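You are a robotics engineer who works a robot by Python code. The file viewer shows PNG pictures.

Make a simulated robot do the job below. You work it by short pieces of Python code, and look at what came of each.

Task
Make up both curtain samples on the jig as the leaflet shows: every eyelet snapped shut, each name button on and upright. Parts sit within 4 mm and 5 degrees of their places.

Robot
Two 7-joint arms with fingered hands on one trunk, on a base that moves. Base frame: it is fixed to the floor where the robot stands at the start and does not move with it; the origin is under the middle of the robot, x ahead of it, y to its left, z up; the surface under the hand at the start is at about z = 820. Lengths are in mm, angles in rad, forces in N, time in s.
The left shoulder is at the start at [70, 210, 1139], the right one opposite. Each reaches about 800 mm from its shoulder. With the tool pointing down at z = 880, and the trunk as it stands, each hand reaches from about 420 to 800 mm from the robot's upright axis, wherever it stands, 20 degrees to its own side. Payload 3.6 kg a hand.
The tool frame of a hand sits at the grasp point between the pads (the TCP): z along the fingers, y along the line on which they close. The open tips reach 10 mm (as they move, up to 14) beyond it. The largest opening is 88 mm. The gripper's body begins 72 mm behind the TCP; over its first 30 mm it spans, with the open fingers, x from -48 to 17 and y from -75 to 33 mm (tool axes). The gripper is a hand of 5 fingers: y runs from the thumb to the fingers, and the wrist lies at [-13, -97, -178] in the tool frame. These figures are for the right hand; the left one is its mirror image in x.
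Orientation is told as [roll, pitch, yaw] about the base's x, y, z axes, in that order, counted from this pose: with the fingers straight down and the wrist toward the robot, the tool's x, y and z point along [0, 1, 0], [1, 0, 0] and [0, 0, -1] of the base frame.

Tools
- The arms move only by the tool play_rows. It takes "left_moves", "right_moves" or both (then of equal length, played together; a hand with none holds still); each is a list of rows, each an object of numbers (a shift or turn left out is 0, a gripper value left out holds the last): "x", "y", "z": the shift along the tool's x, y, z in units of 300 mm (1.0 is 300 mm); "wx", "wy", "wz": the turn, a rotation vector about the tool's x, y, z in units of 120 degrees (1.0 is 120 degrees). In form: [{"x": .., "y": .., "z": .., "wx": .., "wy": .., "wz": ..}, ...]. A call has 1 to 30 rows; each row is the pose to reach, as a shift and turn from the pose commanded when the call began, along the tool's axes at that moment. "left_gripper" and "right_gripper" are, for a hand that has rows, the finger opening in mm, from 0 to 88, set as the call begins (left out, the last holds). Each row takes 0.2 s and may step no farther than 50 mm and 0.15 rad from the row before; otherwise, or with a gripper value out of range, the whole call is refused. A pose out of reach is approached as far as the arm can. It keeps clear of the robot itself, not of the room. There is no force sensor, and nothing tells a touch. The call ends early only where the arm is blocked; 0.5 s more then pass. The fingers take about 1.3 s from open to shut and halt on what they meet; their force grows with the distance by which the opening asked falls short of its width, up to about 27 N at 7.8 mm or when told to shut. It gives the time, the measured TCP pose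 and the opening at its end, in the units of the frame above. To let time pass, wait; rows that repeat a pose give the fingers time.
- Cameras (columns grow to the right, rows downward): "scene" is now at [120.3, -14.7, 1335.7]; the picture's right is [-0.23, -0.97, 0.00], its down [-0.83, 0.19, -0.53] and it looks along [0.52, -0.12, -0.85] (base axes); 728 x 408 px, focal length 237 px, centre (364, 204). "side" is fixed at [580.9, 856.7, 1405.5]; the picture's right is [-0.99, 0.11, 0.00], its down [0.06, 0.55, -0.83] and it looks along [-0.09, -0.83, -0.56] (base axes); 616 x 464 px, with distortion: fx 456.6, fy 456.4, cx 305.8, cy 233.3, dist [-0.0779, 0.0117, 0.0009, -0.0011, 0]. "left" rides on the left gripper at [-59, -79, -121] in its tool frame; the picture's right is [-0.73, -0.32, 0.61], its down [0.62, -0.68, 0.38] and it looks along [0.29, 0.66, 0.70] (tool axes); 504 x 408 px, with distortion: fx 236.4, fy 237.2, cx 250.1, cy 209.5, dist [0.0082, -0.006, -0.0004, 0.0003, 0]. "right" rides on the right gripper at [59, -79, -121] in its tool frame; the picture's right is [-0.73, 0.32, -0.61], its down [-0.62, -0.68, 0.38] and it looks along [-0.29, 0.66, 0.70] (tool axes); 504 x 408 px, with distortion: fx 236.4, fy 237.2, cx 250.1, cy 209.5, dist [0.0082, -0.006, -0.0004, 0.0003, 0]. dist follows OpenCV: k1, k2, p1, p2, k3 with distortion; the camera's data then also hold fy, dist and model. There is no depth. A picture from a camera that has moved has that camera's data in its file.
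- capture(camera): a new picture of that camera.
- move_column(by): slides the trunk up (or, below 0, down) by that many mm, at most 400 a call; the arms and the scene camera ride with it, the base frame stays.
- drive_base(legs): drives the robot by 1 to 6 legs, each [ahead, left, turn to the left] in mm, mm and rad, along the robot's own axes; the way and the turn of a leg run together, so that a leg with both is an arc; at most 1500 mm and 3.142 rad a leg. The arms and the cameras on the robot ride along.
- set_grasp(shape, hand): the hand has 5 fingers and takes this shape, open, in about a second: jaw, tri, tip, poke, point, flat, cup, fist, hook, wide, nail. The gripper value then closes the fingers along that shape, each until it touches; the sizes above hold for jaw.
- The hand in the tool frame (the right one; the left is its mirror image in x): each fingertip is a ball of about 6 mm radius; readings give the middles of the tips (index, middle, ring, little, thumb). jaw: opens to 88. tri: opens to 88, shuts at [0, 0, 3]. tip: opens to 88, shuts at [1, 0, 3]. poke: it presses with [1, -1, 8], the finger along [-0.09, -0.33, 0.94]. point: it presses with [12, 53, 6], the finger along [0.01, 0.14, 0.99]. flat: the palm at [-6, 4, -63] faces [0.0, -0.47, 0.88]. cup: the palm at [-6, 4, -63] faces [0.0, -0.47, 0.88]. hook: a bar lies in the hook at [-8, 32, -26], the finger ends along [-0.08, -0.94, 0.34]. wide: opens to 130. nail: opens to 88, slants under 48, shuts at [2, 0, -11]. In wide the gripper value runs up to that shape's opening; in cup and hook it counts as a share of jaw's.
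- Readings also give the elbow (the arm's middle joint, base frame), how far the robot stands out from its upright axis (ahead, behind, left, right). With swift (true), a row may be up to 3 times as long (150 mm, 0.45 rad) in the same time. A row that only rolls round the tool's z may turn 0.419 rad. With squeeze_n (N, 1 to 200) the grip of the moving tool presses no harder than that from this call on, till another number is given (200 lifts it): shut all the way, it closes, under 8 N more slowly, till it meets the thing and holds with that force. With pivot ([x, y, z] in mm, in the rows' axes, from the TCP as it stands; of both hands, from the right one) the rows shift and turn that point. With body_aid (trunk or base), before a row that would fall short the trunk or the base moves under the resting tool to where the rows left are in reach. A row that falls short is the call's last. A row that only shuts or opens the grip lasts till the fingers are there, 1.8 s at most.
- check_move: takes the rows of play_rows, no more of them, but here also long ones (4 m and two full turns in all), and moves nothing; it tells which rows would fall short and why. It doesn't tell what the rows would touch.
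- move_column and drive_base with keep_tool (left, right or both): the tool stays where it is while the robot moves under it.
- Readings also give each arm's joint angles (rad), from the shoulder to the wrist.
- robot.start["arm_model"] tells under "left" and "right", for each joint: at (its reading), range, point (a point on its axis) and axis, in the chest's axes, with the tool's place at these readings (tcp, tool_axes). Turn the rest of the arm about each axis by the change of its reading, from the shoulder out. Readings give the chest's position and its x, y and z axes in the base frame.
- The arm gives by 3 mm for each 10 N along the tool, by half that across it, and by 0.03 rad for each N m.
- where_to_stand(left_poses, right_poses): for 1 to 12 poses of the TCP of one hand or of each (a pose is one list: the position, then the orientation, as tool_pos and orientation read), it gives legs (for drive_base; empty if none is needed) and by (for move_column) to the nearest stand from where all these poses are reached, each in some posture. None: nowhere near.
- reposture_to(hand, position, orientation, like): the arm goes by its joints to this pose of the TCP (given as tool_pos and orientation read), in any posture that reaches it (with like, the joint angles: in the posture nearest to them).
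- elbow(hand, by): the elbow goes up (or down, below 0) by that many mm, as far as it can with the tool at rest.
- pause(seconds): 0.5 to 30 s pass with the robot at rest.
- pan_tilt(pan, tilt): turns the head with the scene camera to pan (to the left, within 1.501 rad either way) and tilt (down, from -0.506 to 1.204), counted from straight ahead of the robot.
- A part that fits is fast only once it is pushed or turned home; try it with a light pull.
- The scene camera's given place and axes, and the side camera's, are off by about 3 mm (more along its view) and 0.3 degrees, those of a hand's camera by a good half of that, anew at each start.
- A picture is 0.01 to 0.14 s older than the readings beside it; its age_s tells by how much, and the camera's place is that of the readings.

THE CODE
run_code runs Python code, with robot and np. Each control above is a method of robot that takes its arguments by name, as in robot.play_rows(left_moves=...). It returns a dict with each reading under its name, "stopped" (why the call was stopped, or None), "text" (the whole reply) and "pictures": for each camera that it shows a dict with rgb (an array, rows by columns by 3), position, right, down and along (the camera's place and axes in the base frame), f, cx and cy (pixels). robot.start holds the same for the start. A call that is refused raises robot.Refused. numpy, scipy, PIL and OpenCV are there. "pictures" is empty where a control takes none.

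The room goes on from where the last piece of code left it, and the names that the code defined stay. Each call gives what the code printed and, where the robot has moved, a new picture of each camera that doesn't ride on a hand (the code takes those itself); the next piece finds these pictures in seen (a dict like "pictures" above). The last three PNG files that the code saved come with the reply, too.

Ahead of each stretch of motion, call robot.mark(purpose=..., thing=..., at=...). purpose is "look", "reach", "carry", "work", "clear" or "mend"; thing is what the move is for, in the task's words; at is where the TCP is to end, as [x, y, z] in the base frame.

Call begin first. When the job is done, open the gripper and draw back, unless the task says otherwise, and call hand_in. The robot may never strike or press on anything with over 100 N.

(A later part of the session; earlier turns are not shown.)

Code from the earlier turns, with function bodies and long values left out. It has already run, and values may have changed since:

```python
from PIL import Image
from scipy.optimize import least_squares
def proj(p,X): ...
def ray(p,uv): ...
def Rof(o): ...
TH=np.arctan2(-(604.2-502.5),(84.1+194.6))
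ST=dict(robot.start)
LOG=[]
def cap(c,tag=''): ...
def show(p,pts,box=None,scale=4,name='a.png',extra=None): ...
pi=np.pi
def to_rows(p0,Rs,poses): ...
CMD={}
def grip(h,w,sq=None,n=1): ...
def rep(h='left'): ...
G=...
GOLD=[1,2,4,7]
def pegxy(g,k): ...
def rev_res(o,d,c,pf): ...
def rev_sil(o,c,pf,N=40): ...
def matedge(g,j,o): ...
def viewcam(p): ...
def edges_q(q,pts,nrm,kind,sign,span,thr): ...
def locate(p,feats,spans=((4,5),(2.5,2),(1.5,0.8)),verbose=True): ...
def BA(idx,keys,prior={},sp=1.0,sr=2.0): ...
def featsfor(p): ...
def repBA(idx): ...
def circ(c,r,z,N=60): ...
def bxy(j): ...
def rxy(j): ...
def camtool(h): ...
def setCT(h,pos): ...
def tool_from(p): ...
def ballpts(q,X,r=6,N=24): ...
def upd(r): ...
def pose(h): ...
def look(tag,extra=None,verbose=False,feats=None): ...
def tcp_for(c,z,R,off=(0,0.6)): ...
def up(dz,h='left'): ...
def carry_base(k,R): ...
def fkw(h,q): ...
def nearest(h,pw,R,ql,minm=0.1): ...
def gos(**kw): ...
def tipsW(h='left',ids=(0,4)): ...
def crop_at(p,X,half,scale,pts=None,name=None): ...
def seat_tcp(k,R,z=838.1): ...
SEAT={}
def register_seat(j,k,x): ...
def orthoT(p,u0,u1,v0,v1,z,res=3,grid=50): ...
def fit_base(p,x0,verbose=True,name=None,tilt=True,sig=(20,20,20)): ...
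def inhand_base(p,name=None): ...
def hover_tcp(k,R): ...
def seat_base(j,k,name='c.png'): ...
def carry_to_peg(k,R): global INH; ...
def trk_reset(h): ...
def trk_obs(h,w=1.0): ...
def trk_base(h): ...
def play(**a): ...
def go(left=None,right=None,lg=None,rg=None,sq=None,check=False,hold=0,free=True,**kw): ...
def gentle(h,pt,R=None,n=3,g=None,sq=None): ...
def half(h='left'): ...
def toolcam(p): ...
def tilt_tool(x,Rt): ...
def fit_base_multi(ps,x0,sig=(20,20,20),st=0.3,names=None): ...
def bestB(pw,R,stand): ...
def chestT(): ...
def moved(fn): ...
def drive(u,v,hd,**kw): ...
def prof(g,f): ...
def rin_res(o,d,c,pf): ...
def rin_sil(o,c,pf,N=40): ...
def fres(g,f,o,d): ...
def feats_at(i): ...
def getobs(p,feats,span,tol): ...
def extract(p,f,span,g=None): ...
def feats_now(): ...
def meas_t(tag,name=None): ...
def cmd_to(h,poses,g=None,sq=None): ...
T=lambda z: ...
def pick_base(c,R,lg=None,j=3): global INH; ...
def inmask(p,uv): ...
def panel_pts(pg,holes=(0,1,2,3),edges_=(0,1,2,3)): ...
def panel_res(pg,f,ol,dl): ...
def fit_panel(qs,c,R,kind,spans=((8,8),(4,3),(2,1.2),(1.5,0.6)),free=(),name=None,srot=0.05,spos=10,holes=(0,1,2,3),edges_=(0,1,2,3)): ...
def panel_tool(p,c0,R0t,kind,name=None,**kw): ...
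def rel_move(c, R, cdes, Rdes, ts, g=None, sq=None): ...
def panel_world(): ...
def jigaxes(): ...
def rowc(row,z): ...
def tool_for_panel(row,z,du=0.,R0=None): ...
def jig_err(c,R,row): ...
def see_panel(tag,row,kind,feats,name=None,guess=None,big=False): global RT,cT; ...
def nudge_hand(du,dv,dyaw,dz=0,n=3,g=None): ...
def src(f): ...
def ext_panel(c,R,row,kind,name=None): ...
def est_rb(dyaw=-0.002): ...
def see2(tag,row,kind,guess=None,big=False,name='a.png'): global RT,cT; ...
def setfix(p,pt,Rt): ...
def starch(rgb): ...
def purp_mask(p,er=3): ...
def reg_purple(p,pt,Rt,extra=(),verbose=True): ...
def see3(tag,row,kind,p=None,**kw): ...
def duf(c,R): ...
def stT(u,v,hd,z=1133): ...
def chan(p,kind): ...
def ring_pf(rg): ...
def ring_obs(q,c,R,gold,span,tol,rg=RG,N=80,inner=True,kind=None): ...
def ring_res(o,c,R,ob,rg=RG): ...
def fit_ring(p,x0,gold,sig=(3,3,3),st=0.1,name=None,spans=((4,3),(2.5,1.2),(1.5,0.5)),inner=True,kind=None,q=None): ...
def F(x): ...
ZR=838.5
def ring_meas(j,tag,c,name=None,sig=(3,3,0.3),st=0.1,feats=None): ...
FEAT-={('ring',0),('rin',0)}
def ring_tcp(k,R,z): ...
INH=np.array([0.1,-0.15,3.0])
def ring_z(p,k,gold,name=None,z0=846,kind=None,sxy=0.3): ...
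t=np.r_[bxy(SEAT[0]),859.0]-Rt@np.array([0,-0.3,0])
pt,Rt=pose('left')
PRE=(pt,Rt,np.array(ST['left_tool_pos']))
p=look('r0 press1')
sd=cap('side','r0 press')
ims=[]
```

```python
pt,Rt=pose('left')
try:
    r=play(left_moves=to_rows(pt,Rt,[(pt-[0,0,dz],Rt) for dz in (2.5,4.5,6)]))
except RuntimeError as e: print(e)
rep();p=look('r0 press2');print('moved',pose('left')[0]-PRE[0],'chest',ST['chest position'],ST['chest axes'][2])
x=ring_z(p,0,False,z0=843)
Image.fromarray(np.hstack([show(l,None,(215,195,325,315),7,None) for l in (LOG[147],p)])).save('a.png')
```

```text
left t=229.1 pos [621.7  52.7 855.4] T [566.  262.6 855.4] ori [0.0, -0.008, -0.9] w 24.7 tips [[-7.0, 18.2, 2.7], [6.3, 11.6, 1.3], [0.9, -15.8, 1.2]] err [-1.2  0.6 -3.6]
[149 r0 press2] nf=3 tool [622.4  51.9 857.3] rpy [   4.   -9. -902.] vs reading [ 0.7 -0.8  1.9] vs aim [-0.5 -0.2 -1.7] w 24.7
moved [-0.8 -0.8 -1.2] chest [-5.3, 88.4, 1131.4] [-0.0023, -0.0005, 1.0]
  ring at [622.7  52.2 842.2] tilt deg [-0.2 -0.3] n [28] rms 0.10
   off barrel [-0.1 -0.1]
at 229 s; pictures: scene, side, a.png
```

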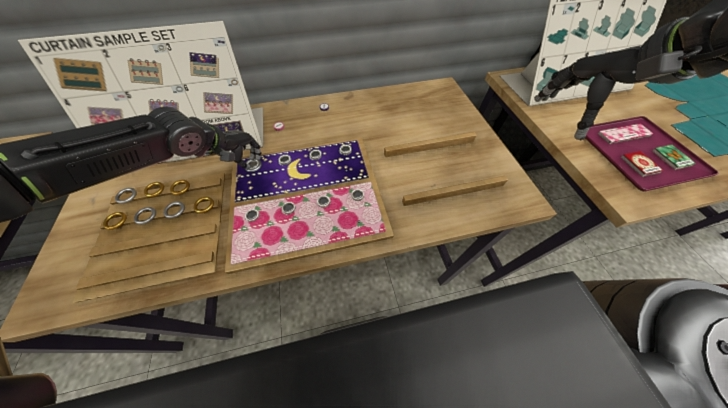

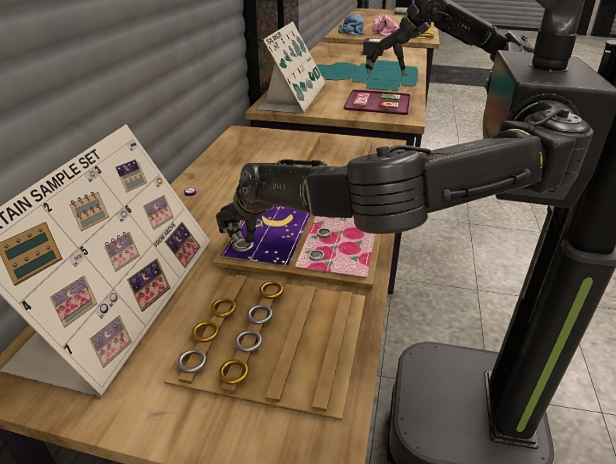

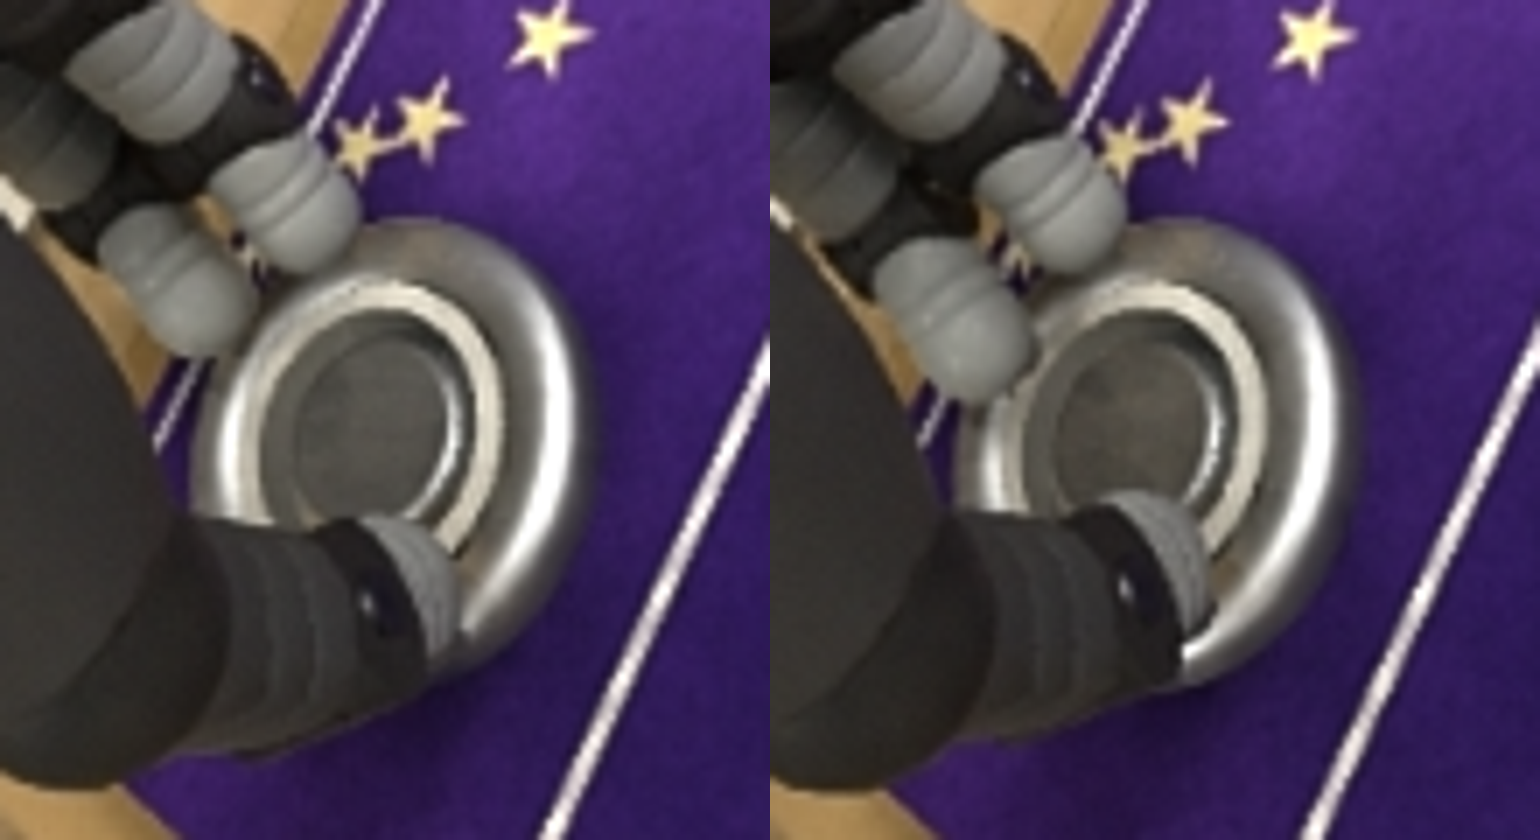

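```python
pt,Rt=pose('left')
robot.mark(purpose='clear',thing='silver eyelet ring',at=(pt+[0,0,8]).tolist())
play(left_moves=to_rows(pt,Rt,[(pt+[0,0,dz],Rt) for dz in (7,14,19,21.5)]),left_gripper=49.0);rep()
p=look('r0 after');print(ST['chest position'])
def ring_rel(p,k,gold,name=None,kind=None):
    # ring height against the top of its barrel, both from this one picture
    q=viewcam(p);o=q['position'];c=np.r_[bxy(SEAT[k]),846.55];pf=np.array([[G['bri'],0.]])
    for span in (2,1.2):
        pts,n=circ(c[:2],G['bri'],c[2],90);uv=edges_q(q,pts,n,'lum',1,span,10);uv=uv[~inmask(q,uv)];d=ray(q,uv)
        s=least_squares(lambda x:rev_res(o-np.r_[x[:2],c[2]],d,np.zeros(2),pf+[x[2],0])/0.1,np.r_[c[:2],0],loss='cauchy');c[:2]=s.x[:2];dr=s.x[2]
    x=np.r_[c[:2],843,0,0]
    for span,tol in ((3,3),(1.5,0.8)):
        ob=ring_obs(q,x[:3],np.eye(3),gold,span,tol,N=120,inner=False,kind=kind)
        s=least_squares(lambda z:ring_res(o,np.r_[c[:2],z[0]],np.eye(3),ob)/0.1,[x[2]],loss='cauchy');x[2]=s.x[0]
    print('  %s: barrel'%p['tag'],np.round(c[:2]-bxy(SEAT[k]),2),'dr %.2f n %d'%(dr,len(uv)),'ring z %.2f n %d rms %.2f'%(x[2],len(ob[0][1]),np.std(s.fun)*0.1))
    if name: crop_at(p,x[:3],55,7,np.vstack([uv,ob[0][1]]),name)
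    return x[2]
for l in (LOG[144],LOG[146],LOG[147],LOG[149],p): ring_rel(l,0,False,'a.png')
```

```text
left t=230.6 pos [622.4  52.3 865.4] T [566.8 262.5 865.4] ori [0.002, 0.0, -0.901] w 51.6 tips [[-8.0, 31.6, 3.8], [7.2, 30.7, 2.4], [0.3, -31.9, 3.3]] err [-0.5  0.2  6.4]
[150 r0 after] nf=3 tool [623.8  51.9 865.2] rpy [   1.   -2. -908.] vs reading [ 1.4 -0.4 -0.2] vs aim [ 0.9 -0.2  6.2] w 51.6
[-0.3, 88.3, 1131.8]
  r0 free: barrel [-0.  0.] dr -0.02 n 90 ring z 842.18 n 45 rms 0.24
  r0 prepress: barrel [-0.1  0.1] dr 0.01 n 68 ring z 842.31 n 42 rms 0.18
  r0 press1: barrel [-0.   0.1] dr 0.01 n 67 ring z 842.20 n 43 rms 0.17
  r0 press2: barrel [-0.1  0.1] dr 0.03 n 66 ring z 842.08 n 43 rms 0.19
  r0 after: barrel [-0.  0.] dr 0.01 n 90 ring z 843.87 n 71 rms 0.29
at 231 s; pictures: scene, side, a.png
```

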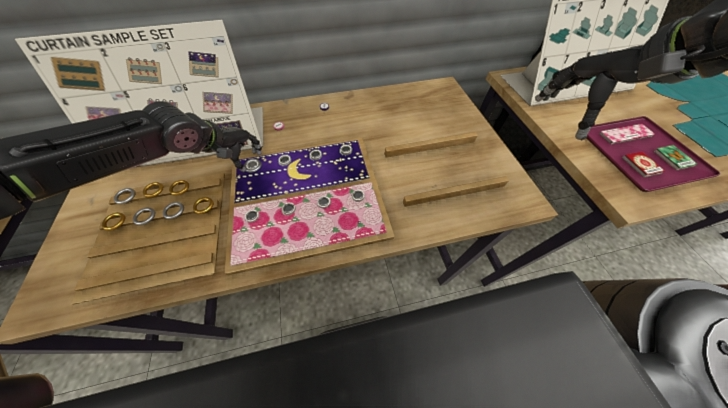

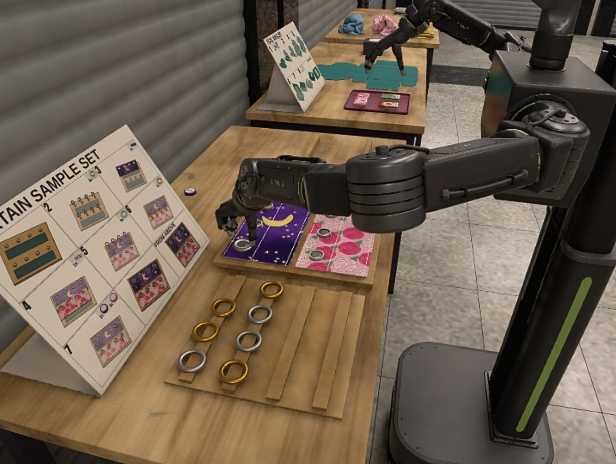

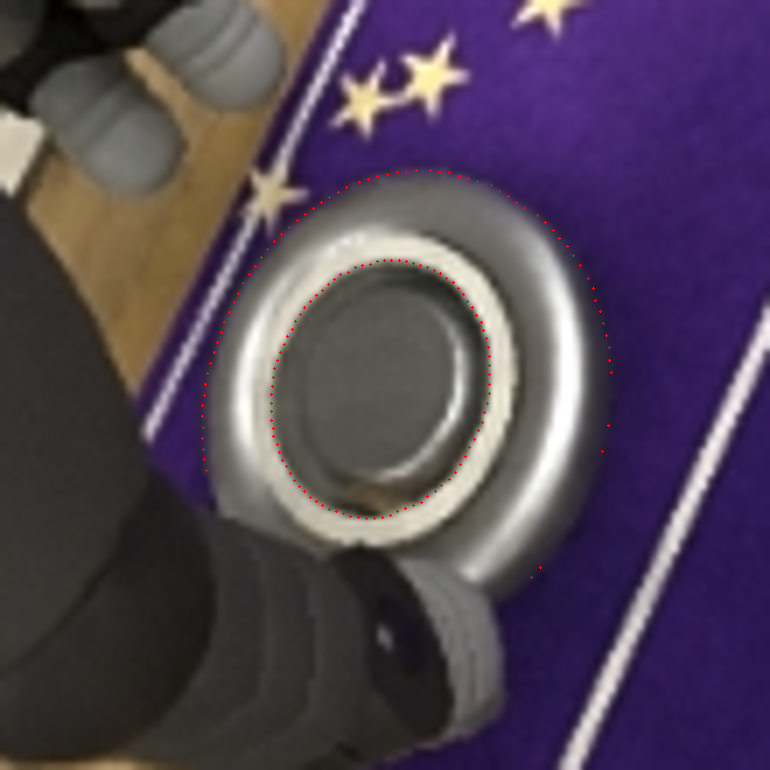

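```python
robot.mark(purpose='work',thing='try the snapped eyelet with a light pull',at=[float(a) for a in np.r_[bxy(SEAT[0]),838.5]])
upd(robot.set_grasp(shape='nail',hand='left'));print(ST['left_fingertips'],ST['left_grip_width'])
p=look('nail open');pt,Rt=pose('left')
gentle('left',np.r_[bxy(SEAT[0]),856],n=4,g=48,sq=5);print(ST['left_fingertips'],ST['left_grip_width'])
p=look('nail 48');crop_at(p,np.r_[bxy(SEAT[0]),850],70,6,None,'a.png');rep()
```

```text
[[-1.2, 49.6, 1.1], [7.7, -3.1, -36.3], [20.0, -5.8, -47.1], [31.5, -6.9, -51.8], [-0.2, -50.0, 1.2]] 82.7
[151 nail open] nf=3 tool [623.8  51.6 865.3] rpy [   1.   -2. -908.] vs reading [ 1.3 -0.4 -0.1] vs aim [ 0.9 -0.5  6.3] w 82.7
[[0.0, 29.8, -8.7], [7.9, -3.4, -40.5], [20.0, -5.8, -47.1], [31.5, -6.9, -51.8], [0.2, -29.9, -11.3]] 49.5
[152 nail 48] nf=3 tool [622.7  53.1 855.5] rpy [   1.    0. -907.] vs reading [ 1.4 -0.6  0.8] vs aim [-0.1  0.7 -0.5] w 49.5
left t=233.0 pos [622.7  53.1 855.5] T [566.8 263.3 855.5] ori [0.002, 0.0, -0.901] w 49.5 tips [[0.0, 29.8, -8.7], [7.9, -3.4, -40.5], [0.2, -29.9, -11.3]] err [-0.1  0.7 -0.5]
at 233 s; pictures: scene, side, a.png
```

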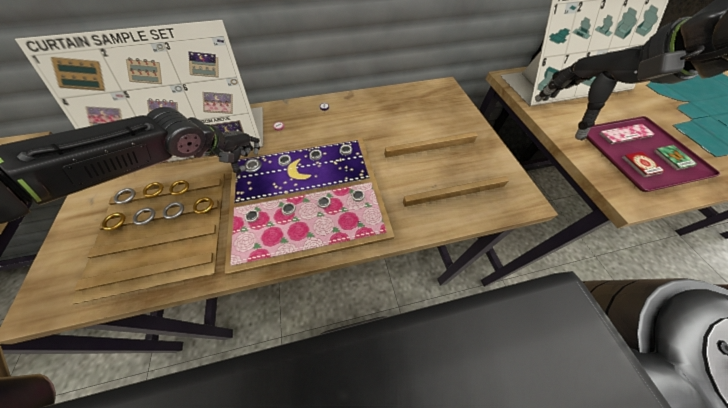

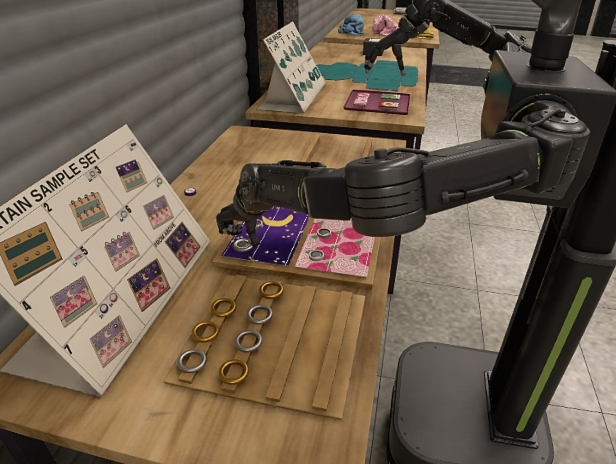

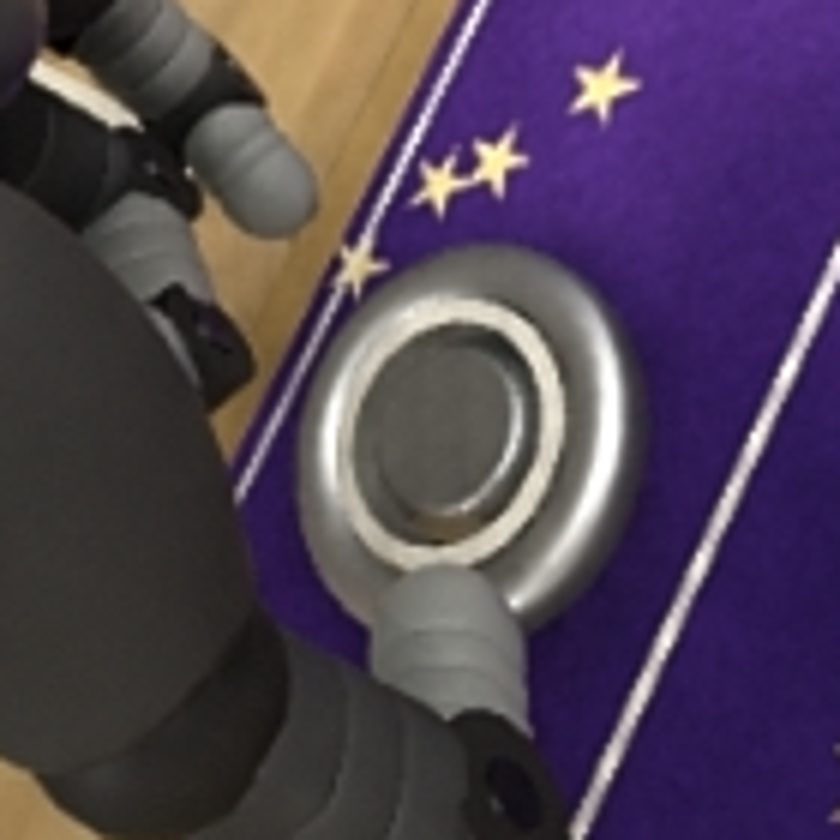

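```python
pt,Rt=pose('left');gentle('left',np.r_[bxy(SEAT[0]),838.6],n=4)
p=look('nail down');rep()
grip('left',30,sq=5);rep()
p1=look('nail shut');pt,Rt=pose('left');z1=ring_rel(p1,0,False)
play(left_moves=to_rows(pt,Rt,[(pt+[0,0,dz],Rt) for dz in (2,4.5,6)]));rep()
p2=look('nail pull',feats=[('bore',5),('bore',6)]);
Image.fromarray(np.hstack([show(l,None,(195,170,335,310),6,None) for l in (p1,p2)])).save('a.png')
```

```text
[153 nail down] nf=3 tool [622.6  52.3 839. ] rpy [   1.   -2. -909.] vs reading [ 2.1 -0.2  1.4] vs aim [-0.1 -0.   0.4] w 46.9
left t=234.4 pos [622.6  52.3 839. ] T [567.  262.6 839. ] ori [0.002, -0.002, -0.901] w 46.9 tips [[0.6, 29.4, -9.8], [7.4, -2.9, -39.2], [0.2, -29.9, -11.3]] err [-0.1 -0.   0.4]
left t=235.6 pos [620.7  52.7 837.9] T [565.  262.3 837.9] ori [0.002, -0.002, -0.901] w 40.3 tips [[-0.6, 26.1, -11.1], [8.0, -2.4, -45.9], [-0.5, -27.0, -11.3]] err [-2.   0.4 -0.7]
[154 nail shut] nf=3 tool [622.1  53.3 840. ] rpy [   3.    1. -904.] vs reading [1.4 0.6 2.1] vs aim [-0.6  1.   1.4] w 40.3
  nail shut: barrel [ 0.1 -0. ] dr 0.10 n 52 ring z 842.03 n 41 rms 0.19
left t=236.6 pos [621.3  51.6 842.9] T [566.  261.5 842.9] ori [0.002, -0.002, -0.901] w 40.1 tips [[-0.6, 26.1, -11.1], [6.8, -1.8, -47.8], [-1.4, -25.8, -10.7]] err [-1.4 -0.7  4.3]
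[155 nail pull] nf=2 tool [622.   52.6 845.2] rpy [   3.    1. -905.] vs reading [0.7 1.  2.3] vs aim [-0.7  0.3  6.6] w 40.1
at 237 s; pictures: scene, side, a.png
```

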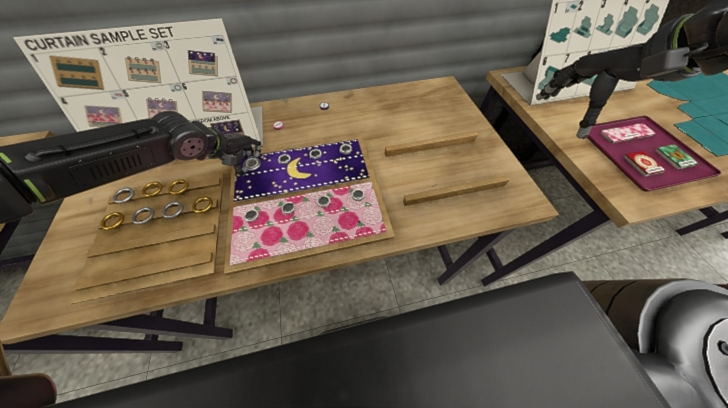

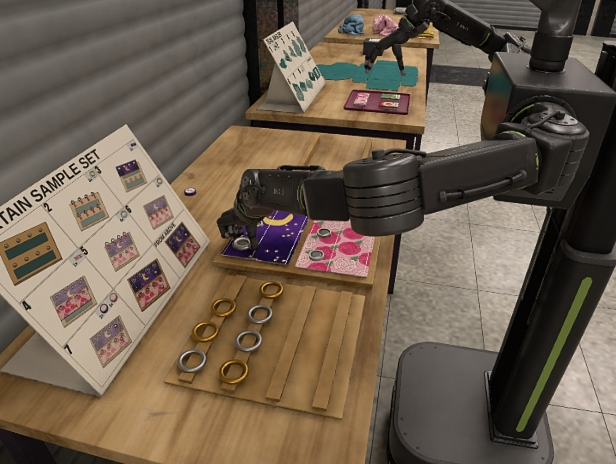

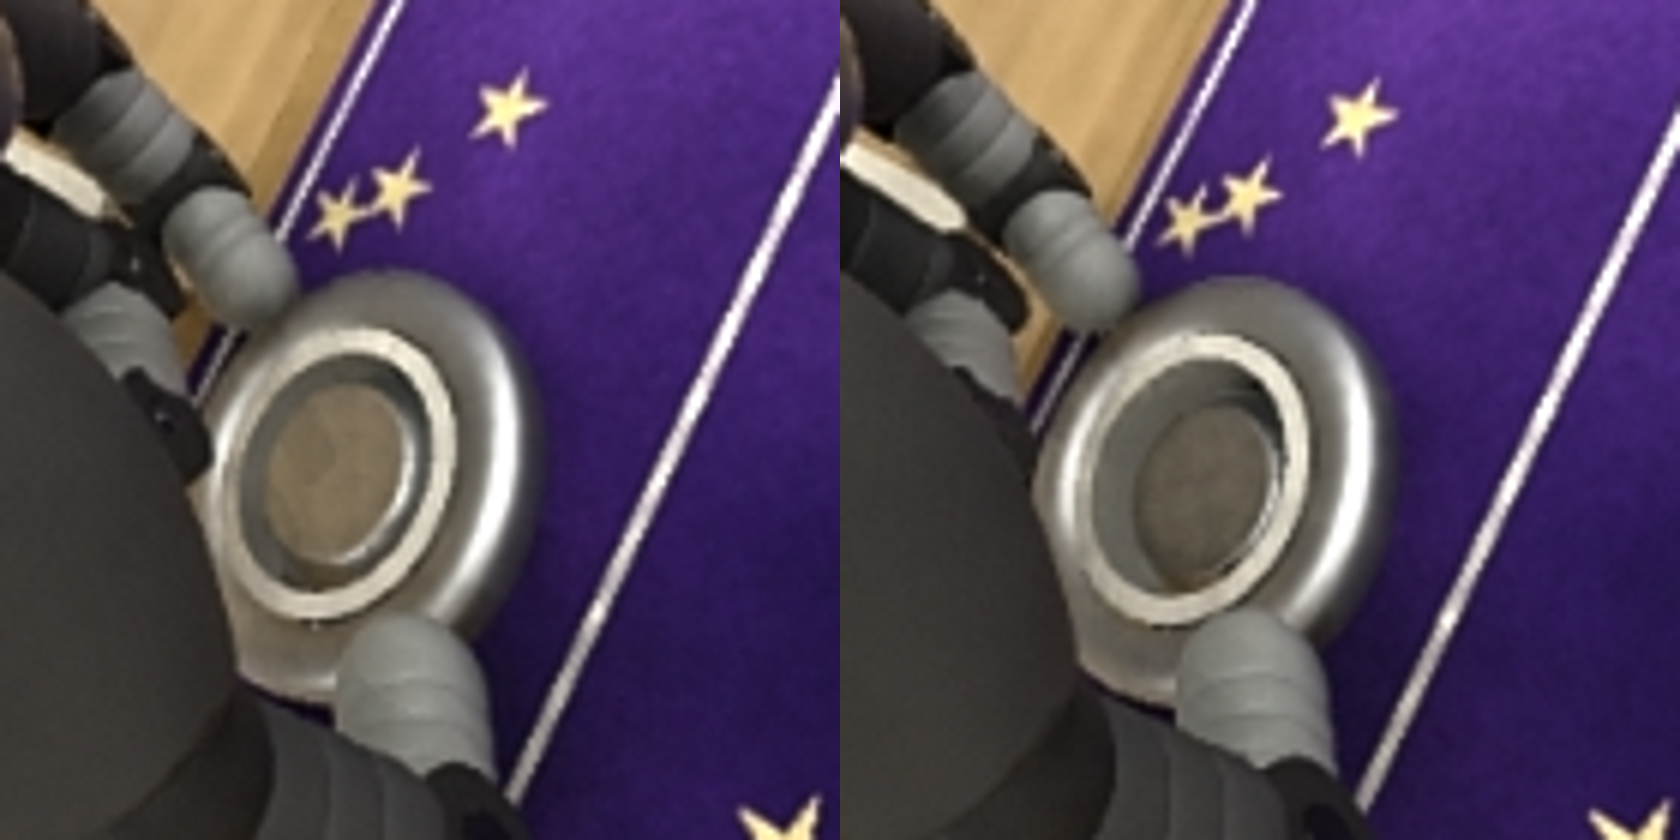

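```python
pt,Rt=pose('left')
play(left_moves=to_rows(pt,Rt,[(pt-[0,0,dz],Rt) for dz in (2.5,5,6)]))
robot.mark(purpose='clear',thing='snapped eyelet',at=(pt+[0,0,25]).tolist())
grip('left',48)
pt,Rt=pose('left');play(left_moves=to_rows(pt,Rt,[(pt+[0,0,dz],Rt) for dz in (6,16,26,32)]))
p=look('r0 back');ring_rel(p,0,False);crop_at(p,np.r_[bxy(SEAT[0]),846],70,6,None,'a.png');rep()
pt,Rt=pose('left');pt2,Rt2=reg_purple(dict(p),pt,Rt);print(pt2-pt)
```

```text
[156 r0 back] nf=3 tool [621.8  53.5 871.5] rpy [   2.    2. -903.] vs reading [ 0.1 -0.1  2.5] vs aim [-1.   1.2 32.9] w 48.3
  r0 back: barrel [ 0.  -0.1] dr 0.08 n 90 ring z 843.79 n 65 rms 0.26
left t=240.6 pos [621.8  53.5 871.5] T [565.7 263.4 871.5] ori [0.002, -0.002, -0.901] w 48.3 tips [[0.3, 29.7, -11.7], [8.4, -3.1, -39.7], [-0.9, -30.2, -11.8]] err [-1.   1.2 32.9]
  reg n 18188 [] dx [ 0.1  0.6 -0.5 -2.8 -1.7 -0.4] vs reading (u,v,z) [-0.   0.5  2.1]
[ 0.1  0.6 -0.5]
at 241 s; pictures: scene, side, a.png
```

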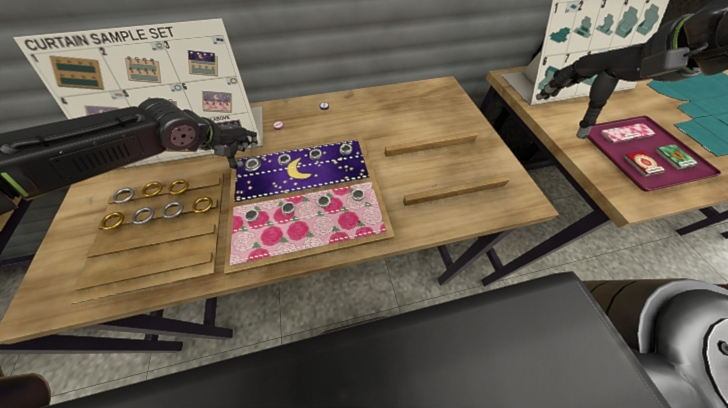

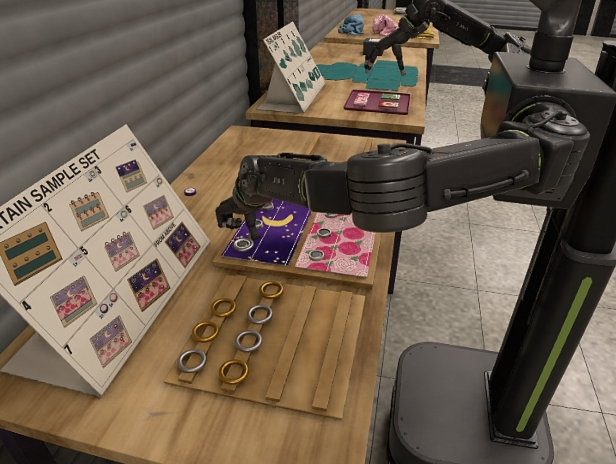

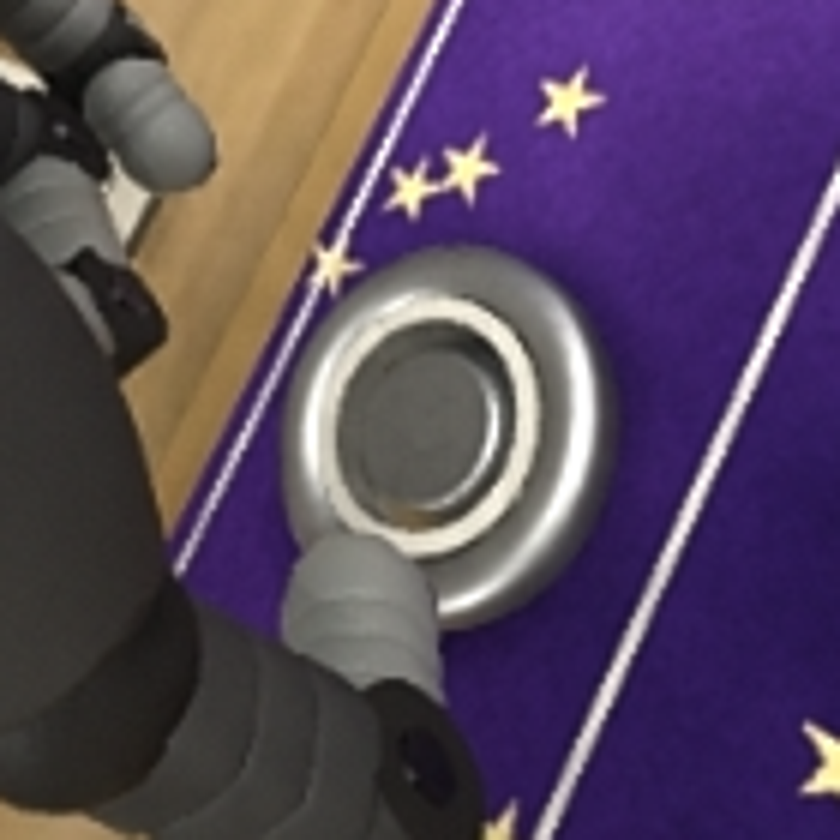

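```python
ZTP=841.5;INH0=np.array([0.1,-0.1,2.9])
def rname(j): return 'gold eyelet ring' if j in GOLD else 'silver eyelet ring'
def pick_ring(j,yaw=-0.25,zt=884):
    global INH,FEAT
    R=Rof([0,0,TH+yaw]);tgt=tcp_for(rxy(j),ZTP,R,(0,0.0));half();p0,R0_=pose('left')
    robot.mark(purpose='reach',thing=rname(j),at=tgt.tolist())
    gos(left=[(np.r_[p0[:2],max(zt,p0[2]+3)],R0_),(np.r_[tgt[:2],zt],R),(tgt,R)],blend=20,vmax=45,acc=9,vend=2,vstart=5,lg=60)
    p,pt,Rt,o,x=ring_meas(j,'down',[*rxy(j),ZR],sig=(3,3,0.3),st=0.02);e=np.array([o[0],o[1],pt[2]-ZTP])
    if abs(e[0])>1.5 or abs(e[1])>2.5 or abs(e[2])>0.9:
        gentle('left',pt+Rt@e,n=2);p,pt,Rt,o,x=ring_meas(j,'down2',x,sig=(3,3,0.3),st=0.02)
        if abs(pt[2]-ZTP)>1.2 or abs(o[0])>2: raise RuntimeError('off at pick')
    FEAT-={('ring',j),('rin',j)}
    grip('left',38.5,sq=3);p,pt,Rt,INH,x=ring_meas(j,'shut',x,'a.png',sig=(2,2,0.5));print('  w',ST['left_grip_width'])
    if abs(ST['left_grip_width']-40.5)>2.5 or np.abs(tilt_tool(x,Rt)).max()>6 or abs(INH[2]-3)>2: raise RuntimeError('odd grip')
def carry_ring(j,k,yaw=-0.6,zt=874):
    global INH
    R=Rof([0,0,TH+yaw]);tgt=ring_tcp(k,R,853.5);robot.mark(purpose='carry',thing=rname(j),at=(tgt-[0,0,5.5]).tolist());half();p0,R0_=pose('left')
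    gos(left=[(np.r_[p0[:2],zt],R0_),(np.r_[tgt[:2],zt],R),(tgt,R)],blend=20,vmax=40,acc=8,vend=3,vstart=3)
    p=look('r%d over %d'%(j,k));pt,Rt=pose('left');print('  ',[(f,len(uv)) for f,uv,d in p['ob']])
    x=fit_ring(p,pt+Rt@INH,j in GOLD,sig=(0.5,0.5,0.4),st=0.05,name='b.png');o=Rt.T@(x[:3]-pt);print('  in hand',o,'off barrel',x[:2]-bxy(SEAT[k]),'w',ST['left_grip_width'])
    if abs(ST['left_grip_width']-40.5)>2.5 or np.abs(x[3:]).max()>0.12 or np.linalg.norm(o-INH)>2: raise RuntimeError('odd hold')
    INH=(INH+o)/2
def drop_ring(j,k):
    pt,Rt=pose('left');t=ring_tcp(k,Rt,848);t[2]=850.8;d=t-pt
    path=[(pt+[d[0]*1.2,d[1]*1.2,d[2]*f],Rt) for f in (0.3,0.7,1.0)]
    play(left_moves=to_rows(pt,Rt,path));CMD['left']=(t,Rt)
    p=look('r%d on %d'%(j,k));pt,Rt=pose('left');x=fit_ring(p,pt+Rt@INH,j in GOLD,sig=(0.5,0.5,0.5),st=0.05,name='b.png',inner=False);off=x[:2]-bxy(SEAT[k]);print('  in hand',Rt.T@(x[:3]-pt),'off barrel',off)
    if np.linalg.norm(off)>1.1 or np.abs(x[3:]).max()>0.12: raise RuntimeError('not centred')
    grip('left',49);p=look('r%d free'%j);z=ring_rel(p,k,j in GOLD,'c.png')
    if z>844.6: raise RuntimeError('ring sits high')
def press_ring(k,over=15):
    robot.mark(purpose='work',thing='snap the eyelet shut',at=[float(a) for a in np.r_[bxy(SEAT[k]),857]])
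    pt,Rt=pose('left');t=np.r_[bxy(SEAT[k]),859.2]-Rt@np.array([0,-0.3,0]);gentle('left',t,n=2)
    grip('left',27,sq=200);p=look('prepress %d'%k);pt,Rt=pose('left');o=Rt.T@(np.r_[bxy(SEAT[k]),846]-pt);c0=np.array(ST['chest position']);print('  barrel in tool',o,'tips',np.array(ST['left_fingertips'])[[0,1,4]].tolist())
    if np.linalg.norm(o[:2])>2.5: raise RuntimeError('off for press')
    D=pt[2]-858.5+over
    play(left_moves=to_rows(pt,Rt,[(pt-[0,0,D*f],Rt) for f in (0.2,0.4,0.55,0.7,0.85,1)]))
    p=look('press %d'%k);print('  chest gave',np.array(ST['chest position'])-c0,'tips',np.array(ST['left_fingertips'])[[0,1,4]].tolist());crop_at(p,np.r_[bxy(SEAT[k]),846],55,7,None,'a.png')
robot.mark(purpose='reach',thing='silver eyelet ring',at=np.r_[rxy(5),ZTP].tolist())
upd(robot.set_grasp(shape='tri',hand='left'));trk_obs('left')
pick_ring(5);carry_ring(5,1);drop_ring(5,1)
```

```text
[157 r5 down] nf=5 tool [594.2 262.  842.1] rpy [   2.   -2. -598.] vs reading [-0.8  0.1  2.2] vs aim [0.4 0.9 0.6] w 61.7
  ring at [593.3 261.  838.5] tilt deg [0.3 0.3] n [17, 31] rms 0.12
  in hand [-1.3 -0.1  3.6] tilt in tool [0.4 0. ]
[158 r5 shut] nf=5 tool [594.3 261.8 842. ] rpy [   2.   -2. -598.] vs reading [-0.7  0.1  2.2] vs aim [0.5 0.7 0.5] w 40.9
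  ring at [593.4 260.7 838.5] tilt deg [-0.2  1.2] n [19, 40] rms 0.13
  in hand [-1.4 -0.1  3.6] tilt in tool [ 0.8 -0.9]
  w 40.9
[159 r5 over 1] nf=4 tool [595.5 -28.2 857.2] rpy [   1.   -2. -950.] vs reading [-0.5 -0.2  3.4] vs aim [ 0.7 -1.6  0.1] w 39.6
   [(('bore', 0), 31), (('bore', 5), 25), (('bore', 6), 40), (('bore', 7), 40)]
  ring at [593.6 -28.8 853.2] tilt deg [1.5 1.3] n [14, 43] rms 0.15
  in hand [-1.9 -0.6  4. ] off barrel [ 0.  -1.5] w 39.6
[160 r5 on 1] nf=4 tool [595.3 -26.  852.3] rpy [  -1.   -0. -950.] vs reading [ 0.4 -0.   2. ] vs aim [0.1 0.6 1.5] w 40.0
  ring at [593.5 -26.9 848.5] tilt deg [-1.4 -2.5] n [26] rms 0.15
  in hand [-2.  -0.4  3.8] off barrel [-0.2  0.5]
[161 r5 free] nf=4 tool [595.4 -26.1 852. ] rpy [  -2.    2. -950.] vs reading [0.3 0.  2. ] vs aim [0.2 0.6 1.2] w 50.6
  r5 free: barrel [0. 0.] dr 0.07 n 90 ring z 842.75 n 47 rms 0.26
at 251 s; pictures: scene, side, a.png, b.png, c.png
```

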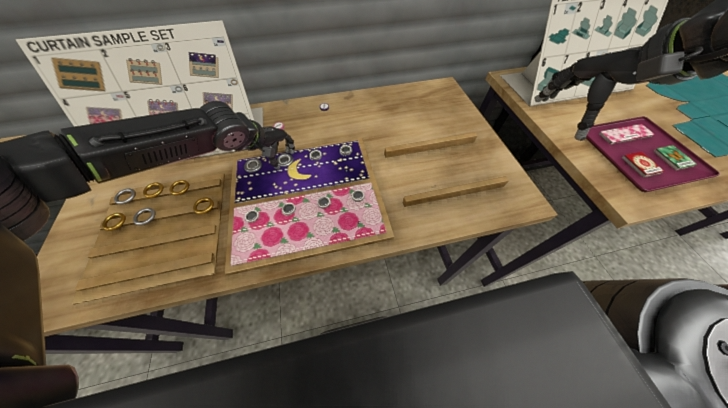

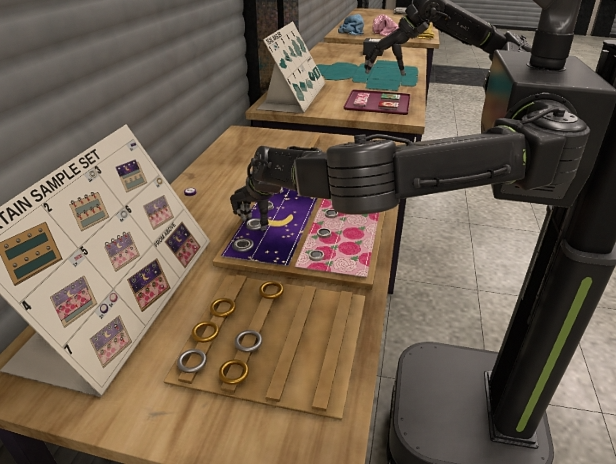

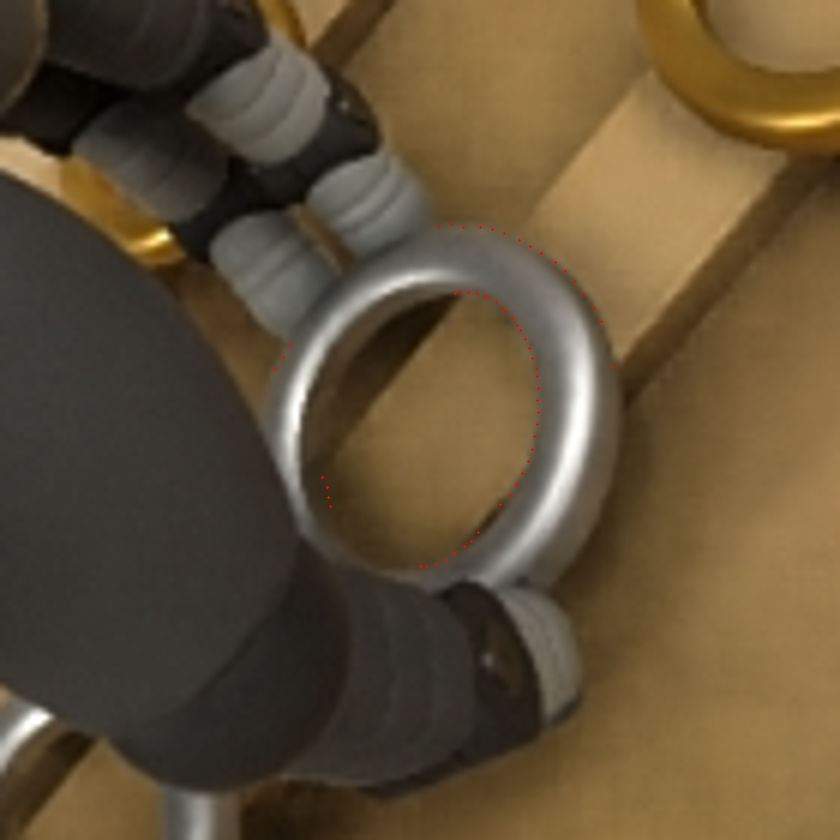

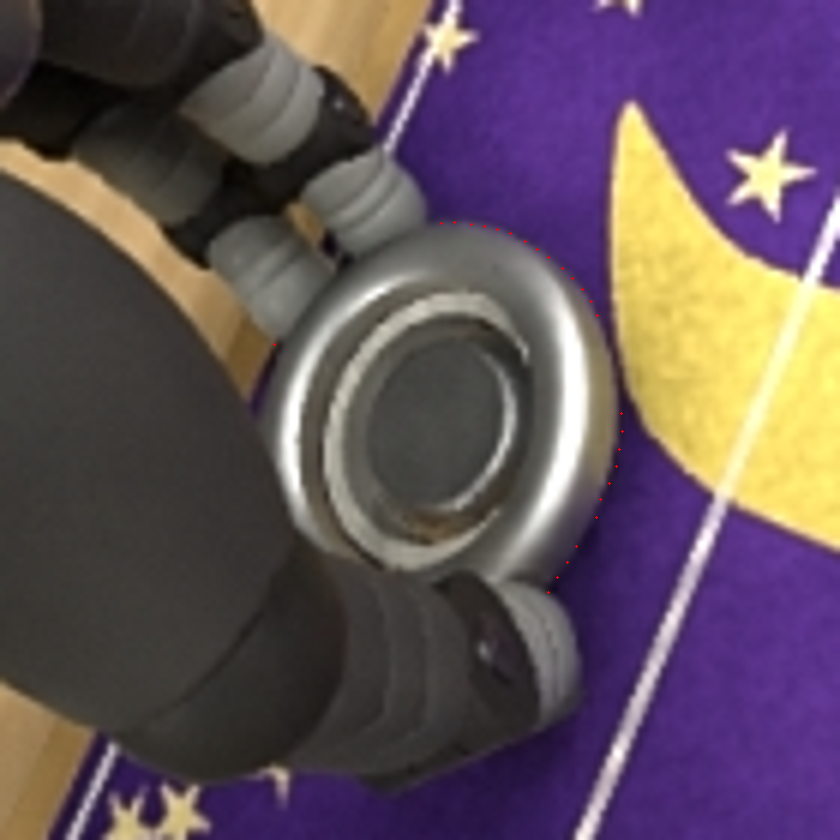

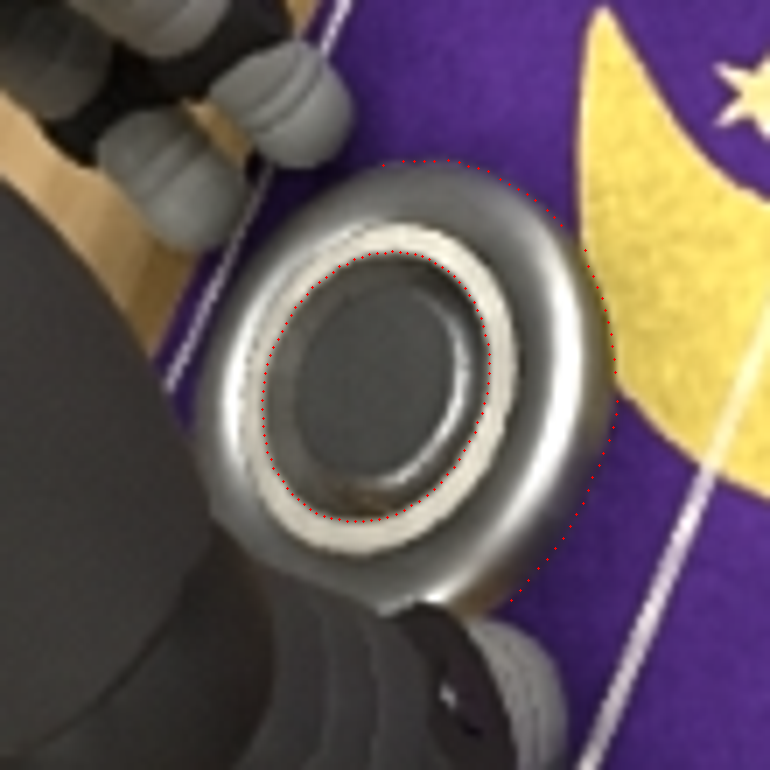

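```python
press_ring(1)
```

```text
[162 prepress 1] nf=3 tool [593.  -27.5 858.3] rpy [  -1.   -2. -951.] vs reading [-0.1  0.9  2.1] vs aim [-0.8  0.2 -0.9] w 26.7
  barrel in tool [ 0.6  0.3 12.3] tips [[-6.4, 19.7, 2.9], [7.2, 18.6, 2.9], [0.4, -19.3, 2.6]]
[163 press 1] nf=3 tool [593.3 -27.9 857.1] rpy [  -1.  -19. -948.] vs reading [0.5 2.2 2.4] vs aim [-0.5 -0.3 -2.1] w 27.7
  chest gave [-3.3  2.4 -3. ] tips [[-6.6, 17.5, 3.0], [7.2, 18.6, 2.9], [0.3, -20.7, 2.2]]
at 256 s; pictures: scene, side, a.png
```

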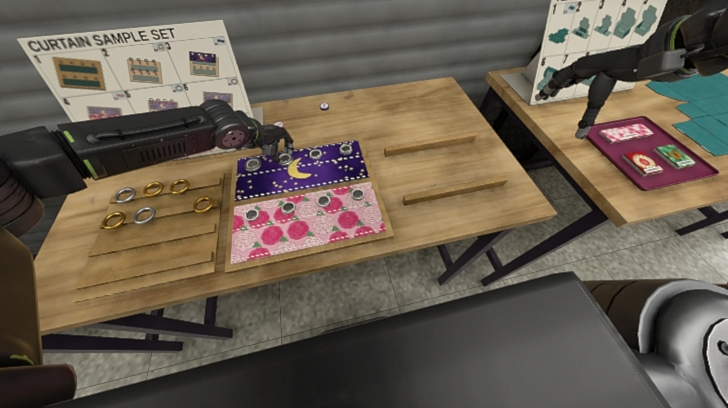

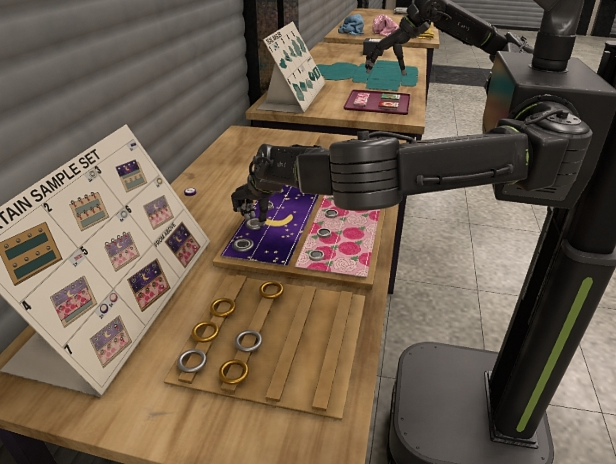

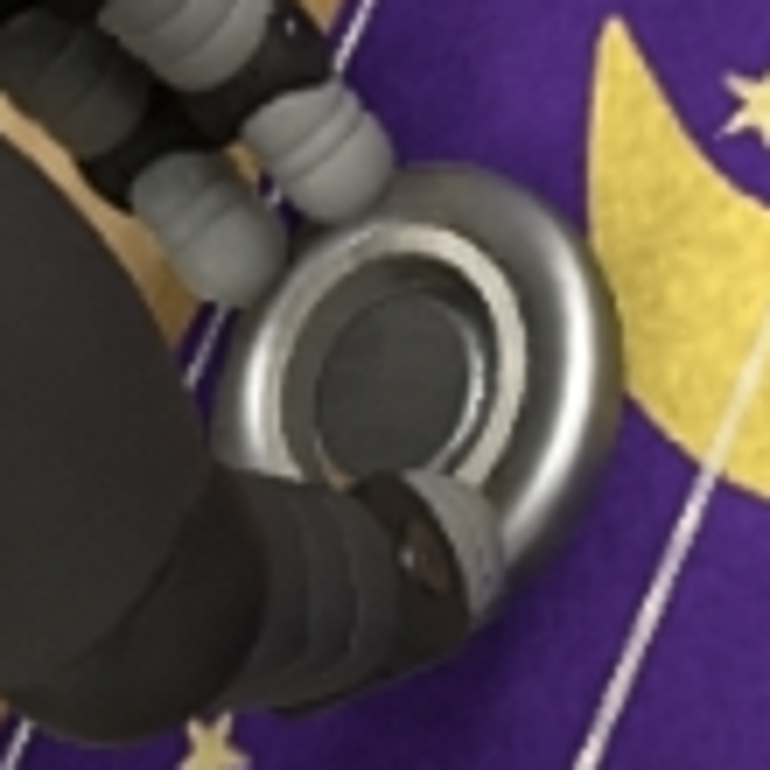

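```python
pick_ring(6);carry_ring(6,2,yaw=-0.7);drop_ring(6,2)
```

```text
[164 r6 down] nf=7 tool [614.3 322.4 843. ] rpy [   3.   10. -593.] vs reading [0.4 0.5 2.9] vs aim [0.1 0.9 1.5] w 60.5
  ring at [616.  321.5 838.6] tilt deg [ 0.4 -2. ] n [20, 44] rms 0.12
  in hand [0.2 2.  4.3] tilt in tool [-1.4  1.5]
[165 r6 down2] nf=6 tool [616.4 321.  840.6] rpy [  -0.   11. -595.] vs reading [-0.3  1.1  3.4] vs aim [ 0.4 -0.4 -0.9] w 60.5
  ring at [616.2 321.7 838.7] tilt deg [ 0.9 -2.2] n [18, 37] rms 0.14
  in hand [ 0.4 -0.5  1.9] tilt in tool [-1.3  2. ]
[166 r6 shut] nf=6 tool [616.7 320.8 840.5] rpy [   1.   11. -595.] vs reading [-0.1  0.9  3.3] vs aim [ 0.6 -0.6 -0.9] w 41.2
  ring at [616.1 319.7 838.6] tilt deg [-1.  1.] n [16, 44] rms 0.12
  in hand [-1.3  0.2  1.9] tilt in tool [ 0.3 -1.4]
  w 41.2
[167 r6 over 2] nf=3 tool [ 564.9 -107.6  856.1] rpy [    2.     4. -1048.] vs reading [0.2 0.4 3.2] vs aim [-0.5 -1.3  0.6] w 40.7
   [(('bore', 5), 26), (('bore', 6), 26), (('bore', 7), 40)]
  ring at [ 563.5 -107.8  853.8] tilt deg [1.6 2.4] n [15, 38] rms 0.14
  in hand [-1.4 -0.4  2.3] off barrel [-0.9 -0.8] w 40.7
[168 r6 on 2] nf=3 tool [ 565.8 -106.4  852.3] rpy [    4.     9. -1045.] vs reading [-0.9 -0.1  2.1] vs aim [0.1 0.1 1.5] w 40.7
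  ring at [ 564.7 -107.1  850.4] tilt deg [-2.4 -0.5] n [29] rms 0.13
  in hand [-1.3  0.   1.9] off barrel [ 0.2 -0. ]
[169 r6 free] nf=3 tool [ 566.1 -106.5  852.1] rpy [    4.     9. -1046.] vs reading [-0.9 -0.1  2.1] vs aim [0.4 0.  1.3] w 49.8
  r6 free: barrel [-0.1  0.2] dr 0.07 n 63 ring z 845.60 n 20 rms 0.38
Traceback (most recent call last):
  File "code118", line 1, in <module>
    pick_ring(6);carry_ring(6,2,yaw=-0.7);drop_ring(6,2)
                                          ~~~~~~~~~^^^^^
  File "code116", line 30, in drop_ring
    if z>844.6: raise RuntimeError('ring sits high')
                ^^^^^^^^^^^^^^^^^^^^^^^^^^^^^^^^^^^^
RuntimeError: ring sits high
at 269 s; pictures: scene, side, a.png, b.png, c.png
```

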